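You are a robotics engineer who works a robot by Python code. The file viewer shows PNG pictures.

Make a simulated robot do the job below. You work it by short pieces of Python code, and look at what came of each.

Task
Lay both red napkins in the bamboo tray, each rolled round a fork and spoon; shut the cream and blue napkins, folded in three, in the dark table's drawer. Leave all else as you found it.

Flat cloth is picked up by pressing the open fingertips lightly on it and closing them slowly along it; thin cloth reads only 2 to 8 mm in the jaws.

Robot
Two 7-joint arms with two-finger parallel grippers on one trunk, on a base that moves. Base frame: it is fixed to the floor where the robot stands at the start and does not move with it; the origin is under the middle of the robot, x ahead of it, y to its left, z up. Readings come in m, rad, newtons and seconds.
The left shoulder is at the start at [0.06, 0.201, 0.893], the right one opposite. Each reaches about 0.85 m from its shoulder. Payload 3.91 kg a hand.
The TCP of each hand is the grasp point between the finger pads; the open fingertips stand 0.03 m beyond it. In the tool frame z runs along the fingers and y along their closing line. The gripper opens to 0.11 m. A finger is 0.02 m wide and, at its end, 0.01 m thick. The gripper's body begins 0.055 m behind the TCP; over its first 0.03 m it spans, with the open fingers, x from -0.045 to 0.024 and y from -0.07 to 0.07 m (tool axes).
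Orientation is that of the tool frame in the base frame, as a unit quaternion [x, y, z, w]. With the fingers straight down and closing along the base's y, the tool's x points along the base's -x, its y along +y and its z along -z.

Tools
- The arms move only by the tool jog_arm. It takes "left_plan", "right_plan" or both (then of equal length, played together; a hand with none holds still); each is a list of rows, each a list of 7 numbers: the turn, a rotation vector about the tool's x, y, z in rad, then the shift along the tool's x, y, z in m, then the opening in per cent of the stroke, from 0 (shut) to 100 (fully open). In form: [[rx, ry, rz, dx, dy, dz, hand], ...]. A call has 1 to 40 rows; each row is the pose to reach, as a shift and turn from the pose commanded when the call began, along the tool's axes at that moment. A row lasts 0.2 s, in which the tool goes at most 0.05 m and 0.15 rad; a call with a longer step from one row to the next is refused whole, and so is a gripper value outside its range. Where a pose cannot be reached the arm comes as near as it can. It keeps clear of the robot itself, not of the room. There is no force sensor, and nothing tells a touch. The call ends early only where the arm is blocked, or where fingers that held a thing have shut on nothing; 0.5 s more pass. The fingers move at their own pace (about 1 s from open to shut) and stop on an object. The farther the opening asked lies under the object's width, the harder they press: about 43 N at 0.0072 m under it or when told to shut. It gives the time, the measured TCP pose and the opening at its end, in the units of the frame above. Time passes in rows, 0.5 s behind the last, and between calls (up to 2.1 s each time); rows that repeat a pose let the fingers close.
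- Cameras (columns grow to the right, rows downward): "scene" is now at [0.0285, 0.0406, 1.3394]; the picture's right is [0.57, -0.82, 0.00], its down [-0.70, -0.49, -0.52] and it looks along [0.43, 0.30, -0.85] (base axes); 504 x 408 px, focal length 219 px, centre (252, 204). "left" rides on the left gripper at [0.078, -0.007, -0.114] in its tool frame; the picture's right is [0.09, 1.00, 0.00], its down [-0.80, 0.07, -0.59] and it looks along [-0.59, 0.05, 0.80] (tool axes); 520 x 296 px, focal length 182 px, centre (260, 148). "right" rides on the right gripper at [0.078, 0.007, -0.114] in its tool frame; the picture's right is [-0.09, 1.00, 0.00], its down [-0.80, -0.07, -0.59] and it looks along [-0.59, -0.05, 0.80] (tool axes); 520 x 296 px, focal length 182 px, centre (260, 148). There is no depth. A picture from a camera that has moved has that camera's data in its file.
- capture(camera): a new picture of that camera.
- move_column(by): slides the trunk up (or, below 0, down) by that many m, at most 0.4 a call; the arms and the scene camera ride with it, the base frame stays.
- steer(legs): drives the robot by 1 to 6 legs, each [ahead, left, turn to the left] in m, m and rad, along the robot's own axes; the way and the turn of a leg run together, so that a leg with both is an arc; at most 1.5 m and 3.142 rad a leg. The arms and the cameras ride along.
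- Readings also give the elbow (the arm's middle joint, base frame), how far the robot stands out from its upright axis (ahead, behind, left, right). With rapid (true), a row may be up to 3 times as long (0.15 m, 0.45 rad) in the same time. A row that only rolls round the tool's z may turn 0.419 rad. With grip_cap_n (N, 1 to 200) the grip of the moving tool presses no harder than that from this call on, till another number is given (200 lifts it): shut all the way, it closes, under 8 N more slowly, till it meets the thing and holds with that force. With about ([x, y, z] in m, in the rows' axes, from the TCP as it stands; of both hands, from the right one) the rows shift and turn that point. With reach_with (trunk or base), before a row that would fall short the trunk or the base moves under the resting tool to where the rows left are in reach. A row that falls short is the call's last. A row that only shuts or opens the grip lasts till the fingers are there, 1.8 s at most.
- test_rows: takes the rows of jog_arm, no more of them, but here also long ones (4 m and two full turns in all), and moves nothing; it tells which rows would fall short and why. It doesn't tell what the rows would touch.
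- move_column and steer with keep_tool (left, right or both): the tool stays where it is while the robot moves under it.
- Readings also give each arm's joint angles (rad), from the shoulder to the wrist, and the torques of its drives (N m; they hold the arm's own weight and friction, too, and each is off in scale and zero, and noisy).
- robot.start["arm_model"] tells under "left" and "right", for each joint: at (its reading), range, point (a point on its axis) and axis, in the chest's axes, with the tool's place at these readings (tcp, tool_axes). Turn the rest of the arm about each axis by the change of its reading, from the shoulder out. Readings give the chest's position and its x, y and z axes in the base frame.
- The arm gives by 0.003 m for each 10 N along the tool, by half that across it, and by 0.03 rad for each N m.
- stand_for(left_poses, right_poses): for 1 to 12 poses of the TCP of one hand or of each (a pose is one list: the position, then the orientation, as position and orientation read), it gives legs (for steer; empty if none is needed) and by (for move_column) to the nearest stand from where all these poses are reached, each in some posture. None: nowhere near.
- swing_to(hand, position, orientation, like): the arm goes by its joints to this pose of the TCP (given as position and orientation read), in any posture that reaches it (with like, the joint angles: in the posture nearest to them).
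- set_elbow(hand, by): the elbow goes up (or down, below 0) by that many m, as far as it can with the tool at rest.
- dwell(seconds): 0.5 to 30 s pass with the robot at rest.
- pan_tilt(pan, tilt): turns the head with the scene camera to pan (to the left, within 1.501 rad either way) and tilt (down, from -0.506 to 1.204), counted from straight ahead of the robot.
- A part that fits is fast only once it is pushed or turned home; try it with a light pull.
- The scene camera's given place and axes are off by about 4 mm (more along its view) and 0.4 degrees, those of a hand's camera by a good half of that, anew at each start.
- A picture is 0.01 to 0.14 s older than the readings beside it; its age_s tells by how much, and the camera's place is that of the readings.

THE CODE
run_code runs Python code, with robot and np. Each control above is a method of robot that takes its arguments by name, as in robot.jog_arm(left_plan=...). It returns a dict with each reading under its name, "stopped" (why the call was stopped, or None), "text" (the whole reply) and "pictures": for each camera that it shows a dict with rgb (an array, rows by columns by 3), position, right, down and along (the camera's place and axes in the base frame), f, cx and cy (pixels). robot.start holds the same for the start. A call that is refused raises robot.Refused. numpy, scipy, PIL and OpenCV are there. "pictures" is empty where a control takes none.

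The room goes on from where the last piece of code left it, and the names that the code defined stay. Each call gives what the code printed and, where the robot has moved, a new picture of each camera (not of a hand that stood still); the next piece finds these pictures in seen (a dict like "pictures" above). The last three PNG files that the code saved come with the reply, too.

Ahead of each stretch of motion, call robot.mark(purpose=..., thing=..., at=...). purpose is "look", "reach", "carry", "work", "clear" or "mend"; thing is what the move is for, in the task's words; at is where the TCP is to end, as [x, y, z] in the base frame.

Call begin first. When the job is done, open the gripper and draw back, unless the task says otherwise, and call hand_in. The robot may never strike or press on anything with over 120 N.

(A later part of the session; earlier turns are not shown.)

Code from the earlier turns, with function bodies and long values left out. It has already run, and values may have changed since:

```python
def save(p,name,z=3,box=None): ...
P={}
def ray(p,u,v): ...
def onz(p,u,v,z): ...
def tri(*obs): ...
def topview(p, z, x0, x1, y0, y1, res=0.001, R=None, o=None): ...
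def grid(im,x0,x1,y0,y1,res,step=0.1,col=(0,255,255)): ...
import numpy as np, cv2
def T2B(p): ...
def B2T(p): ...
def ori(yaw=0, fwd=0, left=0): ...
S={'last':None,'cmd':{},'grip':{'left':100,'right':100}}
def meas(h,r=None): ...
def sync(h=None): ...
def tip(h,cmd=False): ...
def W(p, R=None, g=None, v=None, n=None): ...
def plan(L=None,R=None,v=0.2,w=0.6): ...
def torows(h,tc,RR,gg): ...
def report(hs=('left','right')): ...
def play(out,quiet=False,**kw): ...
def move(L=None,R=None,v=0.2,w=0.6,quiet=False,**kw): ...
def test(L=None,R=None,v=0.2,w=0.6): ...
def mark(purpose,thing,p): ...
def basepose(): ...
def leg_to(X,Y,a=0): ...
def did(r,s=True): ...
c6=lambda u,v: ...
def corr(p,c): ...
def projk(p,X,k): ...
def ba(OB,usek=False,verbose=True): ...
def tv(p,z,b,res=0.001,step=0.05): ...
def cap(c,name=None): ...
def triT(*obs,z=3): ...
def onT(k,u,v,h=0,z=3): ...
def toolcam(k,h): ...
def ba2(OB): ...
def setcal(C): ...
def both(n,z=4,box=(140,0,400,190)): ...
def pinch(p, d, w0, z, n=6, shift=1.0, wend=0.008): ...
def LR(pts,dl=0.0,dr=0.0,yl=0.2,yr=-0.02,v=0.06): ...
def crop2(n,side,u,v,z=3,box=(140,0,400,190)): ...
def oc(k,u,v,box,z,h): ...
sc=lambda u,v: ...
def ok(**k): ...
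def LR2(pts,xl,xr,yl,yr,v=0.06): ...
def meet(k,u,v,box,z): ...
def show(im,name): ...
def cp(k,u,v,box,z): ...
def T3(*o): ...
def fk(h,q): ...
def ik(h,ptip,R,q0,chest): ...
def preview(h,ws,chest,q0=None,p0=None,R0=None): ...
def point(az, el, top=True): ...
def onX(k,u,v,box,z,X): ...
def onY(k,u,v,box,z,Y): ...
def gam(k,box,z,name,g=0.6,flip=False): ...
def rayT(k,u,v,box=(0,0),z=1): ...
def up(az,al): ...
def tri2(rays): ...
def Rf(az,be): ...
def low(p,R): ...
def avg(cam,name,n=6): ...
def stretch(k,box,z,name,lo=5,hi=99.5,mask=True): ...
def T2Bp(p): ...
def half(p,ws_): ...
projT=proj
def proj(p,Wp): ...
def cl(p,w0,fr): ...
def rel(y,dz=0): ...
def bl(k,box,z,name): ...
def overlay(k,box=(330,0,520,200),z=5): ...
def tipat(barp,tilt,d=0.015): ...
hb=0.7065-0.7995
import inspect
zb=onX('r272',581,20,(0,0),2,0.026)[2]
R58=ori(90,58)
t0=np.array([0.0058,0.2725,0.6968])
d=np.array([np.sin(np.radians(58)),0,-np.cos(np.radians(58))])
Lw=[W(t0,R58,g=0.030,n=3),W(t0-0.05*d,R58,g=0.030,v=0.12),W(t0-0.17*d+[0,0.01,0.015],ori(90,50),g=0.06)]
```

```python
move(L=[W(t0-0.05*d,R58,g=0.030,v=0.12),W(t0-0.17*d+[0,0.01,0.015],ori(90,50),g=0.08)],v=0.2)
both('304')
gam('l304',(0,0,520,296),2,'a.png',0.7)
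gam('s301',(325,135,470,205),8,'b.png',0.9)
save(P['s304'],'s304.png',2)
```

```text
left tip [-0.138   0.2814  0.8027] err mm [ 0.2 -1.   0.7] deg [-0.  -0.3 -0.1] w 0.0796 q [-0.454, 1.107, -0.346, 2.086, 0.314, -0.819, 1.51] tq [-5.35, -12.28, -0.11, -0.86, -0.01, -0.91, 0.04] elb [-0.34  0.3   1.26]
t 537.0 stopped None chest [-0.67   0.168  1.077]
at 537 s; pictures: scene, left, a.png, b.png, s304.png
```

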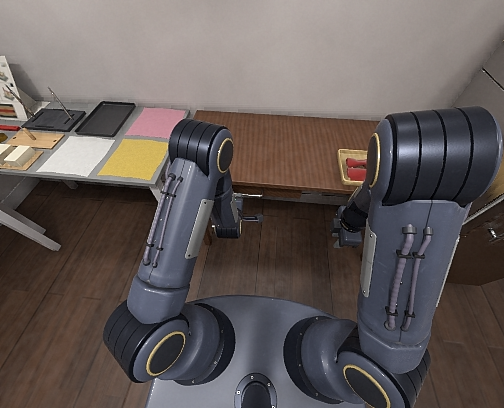

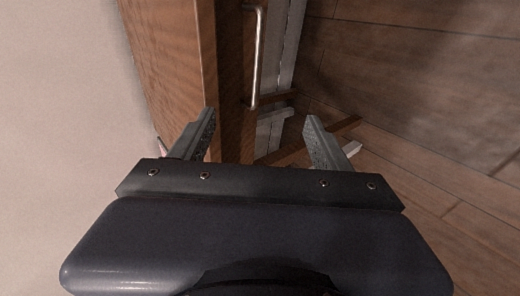

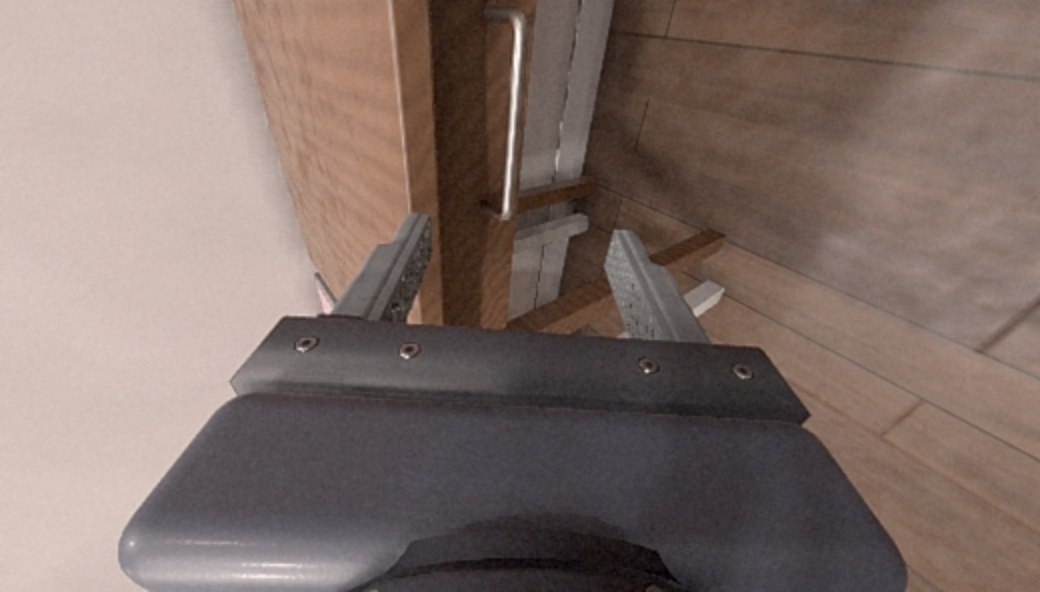

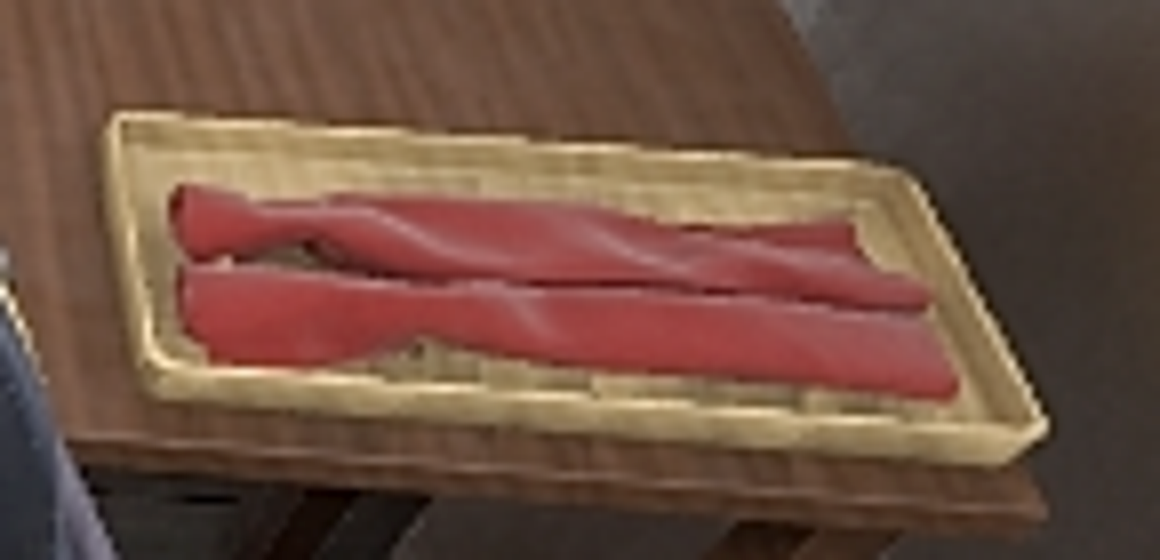

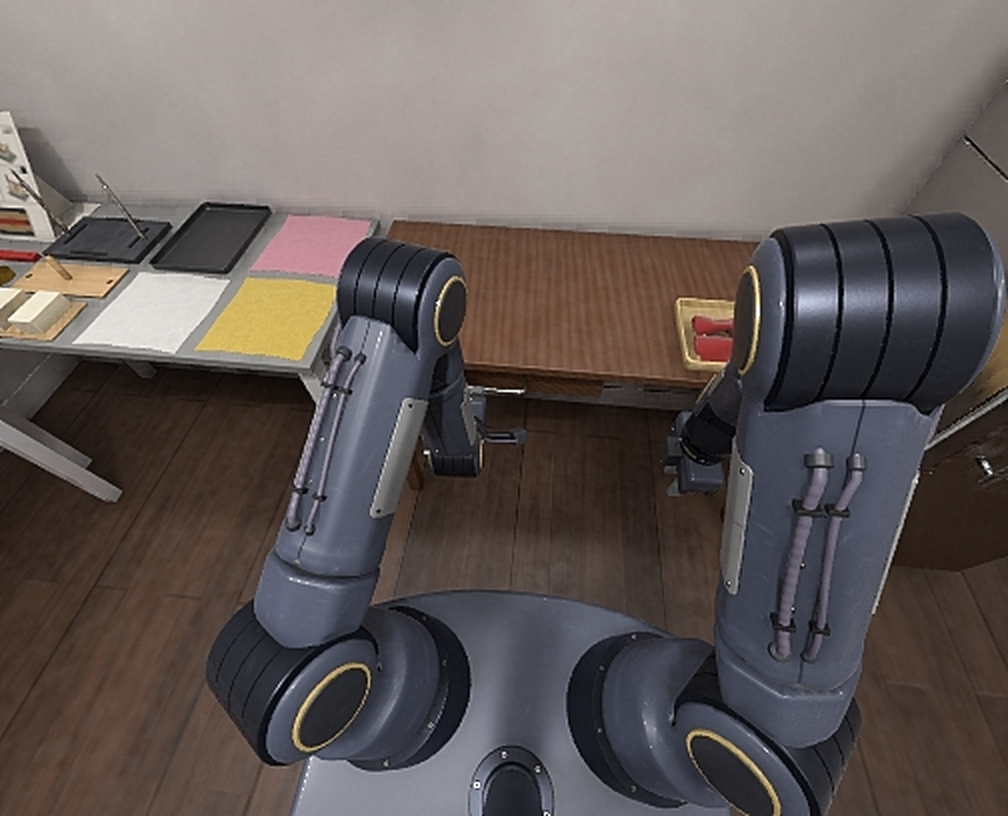

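```python
print('bar',oc('l304',517,80,(0,0),2,hb),oc('l304',509,190,(0,0),2,hb))
print('panel bottom',oc('l304',536,10,(0,0),2,0.661-0.7995),oc('l304',511,280,(0,0),2,0.661-0.7995))
p0=robot.start['pictures']['scene']
save(p0,'a.png',2)
print([k for k in P if k[0]=='s'][:12])
```

```text
bar [-0.0104  0.2353  0.7065] [-0.0098  0.3171  0.7065]
panel bottom [0.0273 0.1927 0.661 ] [0.0301 0.4496 0.661 ]
['s0', 's1', 's2', 's3', 's4', 's7', 's10', 's11', 's12', 's13', 's14', 's15']
at 537 s; pictures: a.png
```

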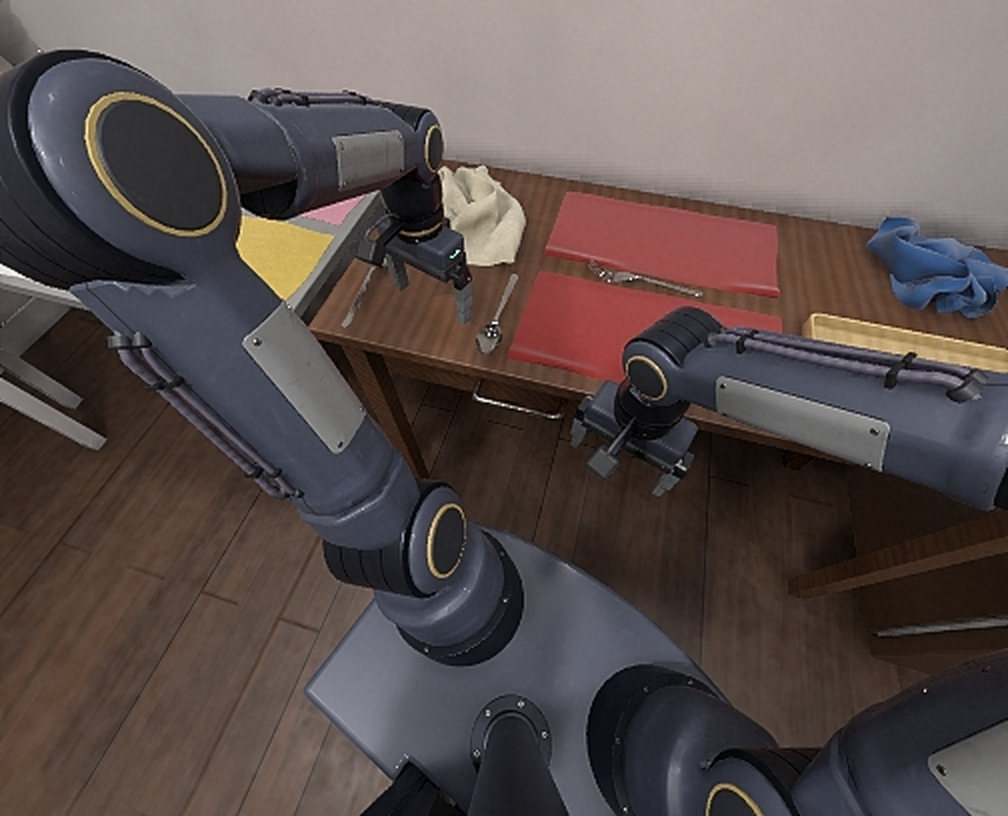

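```python
P['sstart']=p0
print('start',oc('sstart',815,315,(0,0),2,0.03),'now',oc('s304',677,298,(0,0),2,0.03))
print('start far rim',oc('sstart',1000,347,(0,0),2,0.03),'now far right corner',oc('s301',905,168,(325,135),8,0.03),'now far left',oc('s301',115,117,(325,135),8,0.03))
```

```text
start [ 0.2206 -0.1576  0.8295] now [ 0.2033 -0.1402  0.8295]
start far rim [ 0.2259 -0.4177  0.8295] now far right corner [ 0.1983 -0.5823  0.8295] now far left [ 0.1996 -0.1429  0.8295]
at 537 s; pictures: none, as the robot has not moved
```

```python
ks=[k for k in P if k[0]=='s']
print(ks)
from PIL import Image
def tile(k,h=0.03):
    p=P[k]
    xs=np.arange(0.32,-0.06,-0.002); ys=np.arange(-0.05,-0.70,-0.002)
    import cv2
    uu=np.zeros((len(xs),len(ys)),np.float32); vv=uu.copy()
    for i,x in enumerate(xs[::1]):
        pass
    return None
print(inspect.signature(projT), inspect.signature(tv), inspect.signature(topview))
```

```text
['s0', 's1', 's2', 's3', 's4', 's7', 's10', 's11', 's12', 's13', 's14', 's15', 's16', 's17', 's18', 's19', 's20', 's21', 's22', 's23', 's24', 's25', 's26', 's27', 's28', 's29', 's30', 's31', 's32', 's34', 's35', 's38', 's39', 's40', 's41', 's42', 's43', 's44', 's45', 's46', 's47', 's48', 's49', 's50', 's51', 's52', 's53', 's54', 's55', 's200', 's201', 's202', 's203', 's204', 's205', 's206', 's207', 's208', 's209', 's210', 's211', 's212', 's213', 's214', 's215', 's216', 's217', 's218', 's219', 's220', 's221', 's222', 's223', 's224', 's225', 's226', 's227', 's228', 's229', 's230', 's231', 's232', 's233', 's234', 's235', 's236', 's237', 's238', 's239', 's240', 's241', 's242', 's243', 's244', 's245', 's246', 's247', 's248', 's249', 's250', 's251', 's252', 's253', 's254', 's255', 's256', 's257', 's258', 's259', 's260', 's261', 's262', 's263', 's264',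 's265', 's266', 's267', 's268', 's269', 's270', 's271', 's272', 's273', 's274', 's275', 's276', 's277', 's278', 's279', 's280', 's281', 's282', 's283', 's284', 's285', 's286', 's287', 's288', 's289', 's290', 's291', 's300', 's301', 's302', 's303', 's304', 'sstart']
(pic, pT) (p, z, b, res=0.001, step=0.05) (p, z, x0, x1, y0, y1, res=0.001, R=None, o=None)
at 537 s; pictures: none, as the robot has not moved
```

```python
import cv2
cs=[oc('s301',115,117,(325,135),8,0.03),oc('s301',905,168,(325,135),8,0.03),oc('s301',1047,425,(325,135),8,0.03),oc('s301',152,372,(325,135),8,0.03)]
tb=[oc('s301',395,221,(0,0),2,0),oc('s301',832,246,(0,0),2,0),oc('s301',910,392,(0,0),2,0),oc('s301',339,349,(0,0),2,0)]
print(np.round(cs,3),np.round(tb,3))
ims=[]
for k in ['s1','s2','s3','s4','s55','s301']:
    im=cv2.resize(np.array(P[k]['rgb']).astype(np.uint8),None,fx=1.5,fy=1.5,interpolation=cv2.INTER_CUBIC).copy()
    for poly,col in ((cs,(0,255,0)),(tb,(0,255,255))):
        for c in poly:
            uv=np.array(projT(P[k],np.array(c)))[:2]*1.5
            if np.all(np.abs(uv)<3000): cv2.circle(im,(int(uv[0]),int(uv[1])),2,col,-1)
    ims.append(im)
Image.fromarray(np.hstack(ims[:2])).save('a.png');Image.fromarray(np.hstack(ims[2:4])).save('b.png');Image.fromarray(np.hstack(ims[4:])).save('c.png')
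```

```text
[[ 0.2   -0.143  0.83 ]
 [ 0.198 -0.582  0.83 ]
 [ 0.01  -0.582  0.83 ]
 [ 0.003 -0.137  0.83 ]] [[ 0.496  0.609  0.8  ]
 [ 0.49  -0.596  0.8  ]
 [-0.006 -0.593  0.8  ]
 [-0.002  0.615  0.8  ]]
at 537 s; pictures: a.png, b.png, c.png
```

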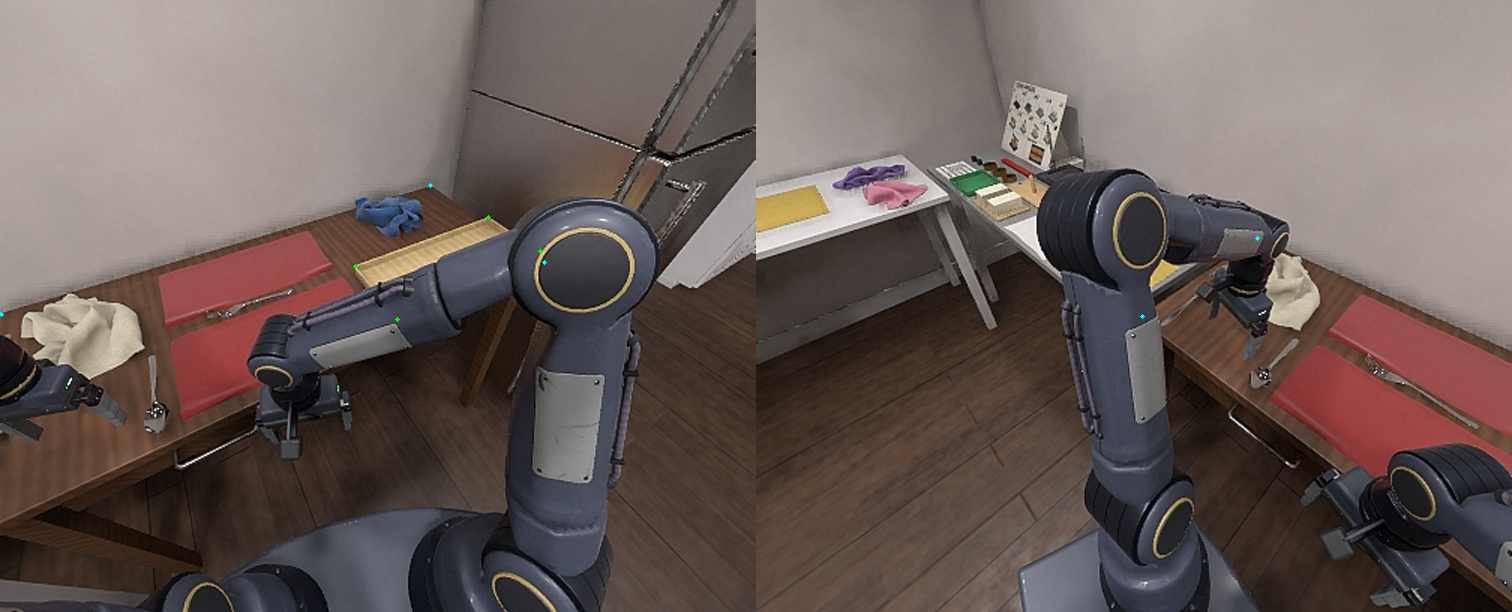

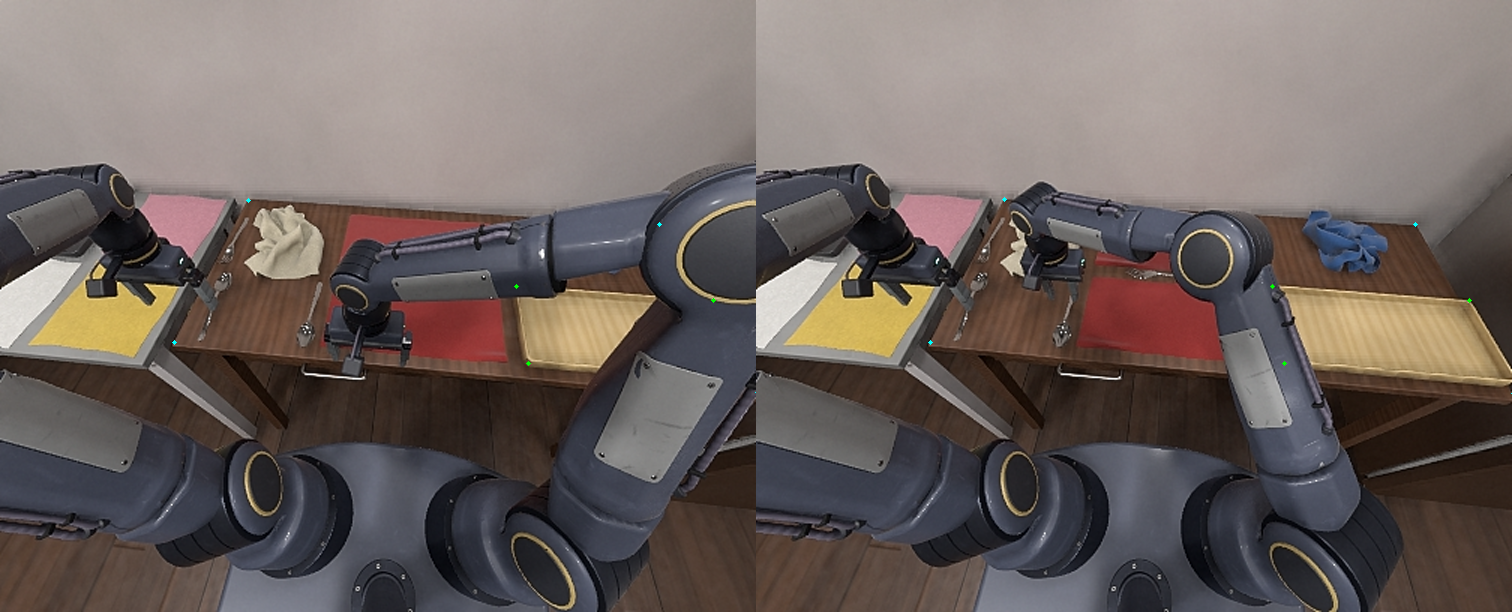

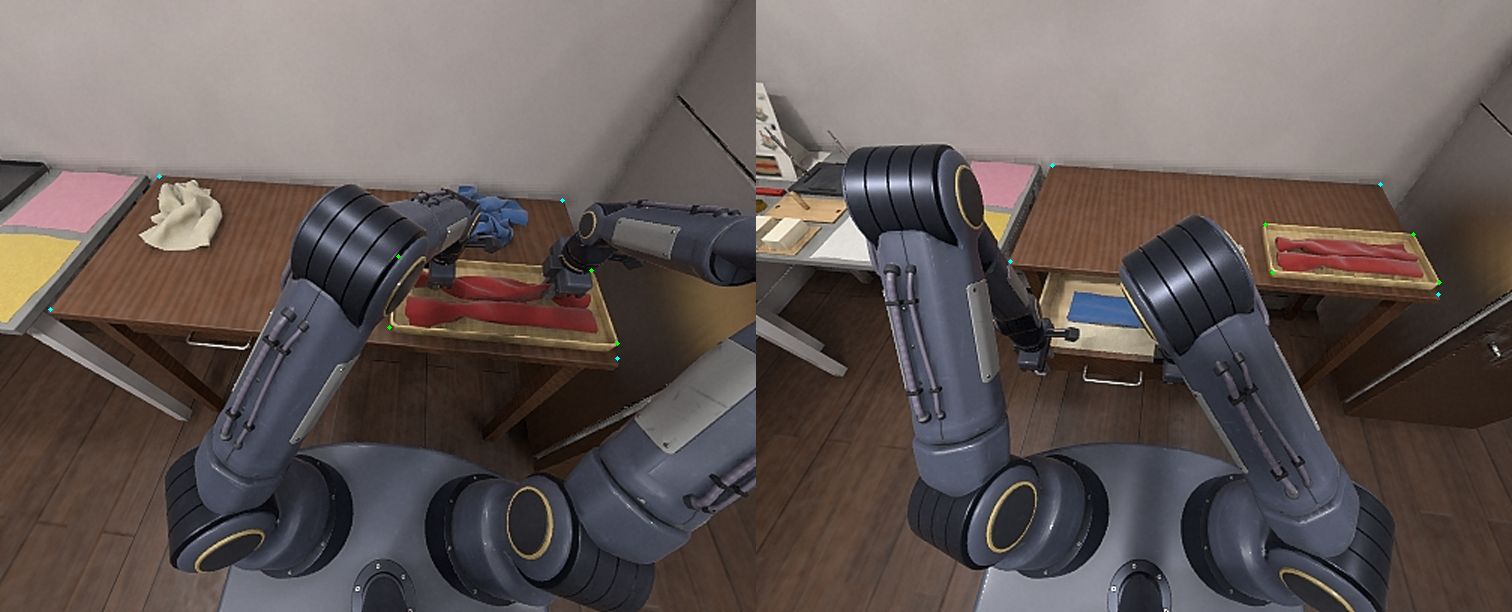

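Request:
hand_in()

```text
Handed in.
```

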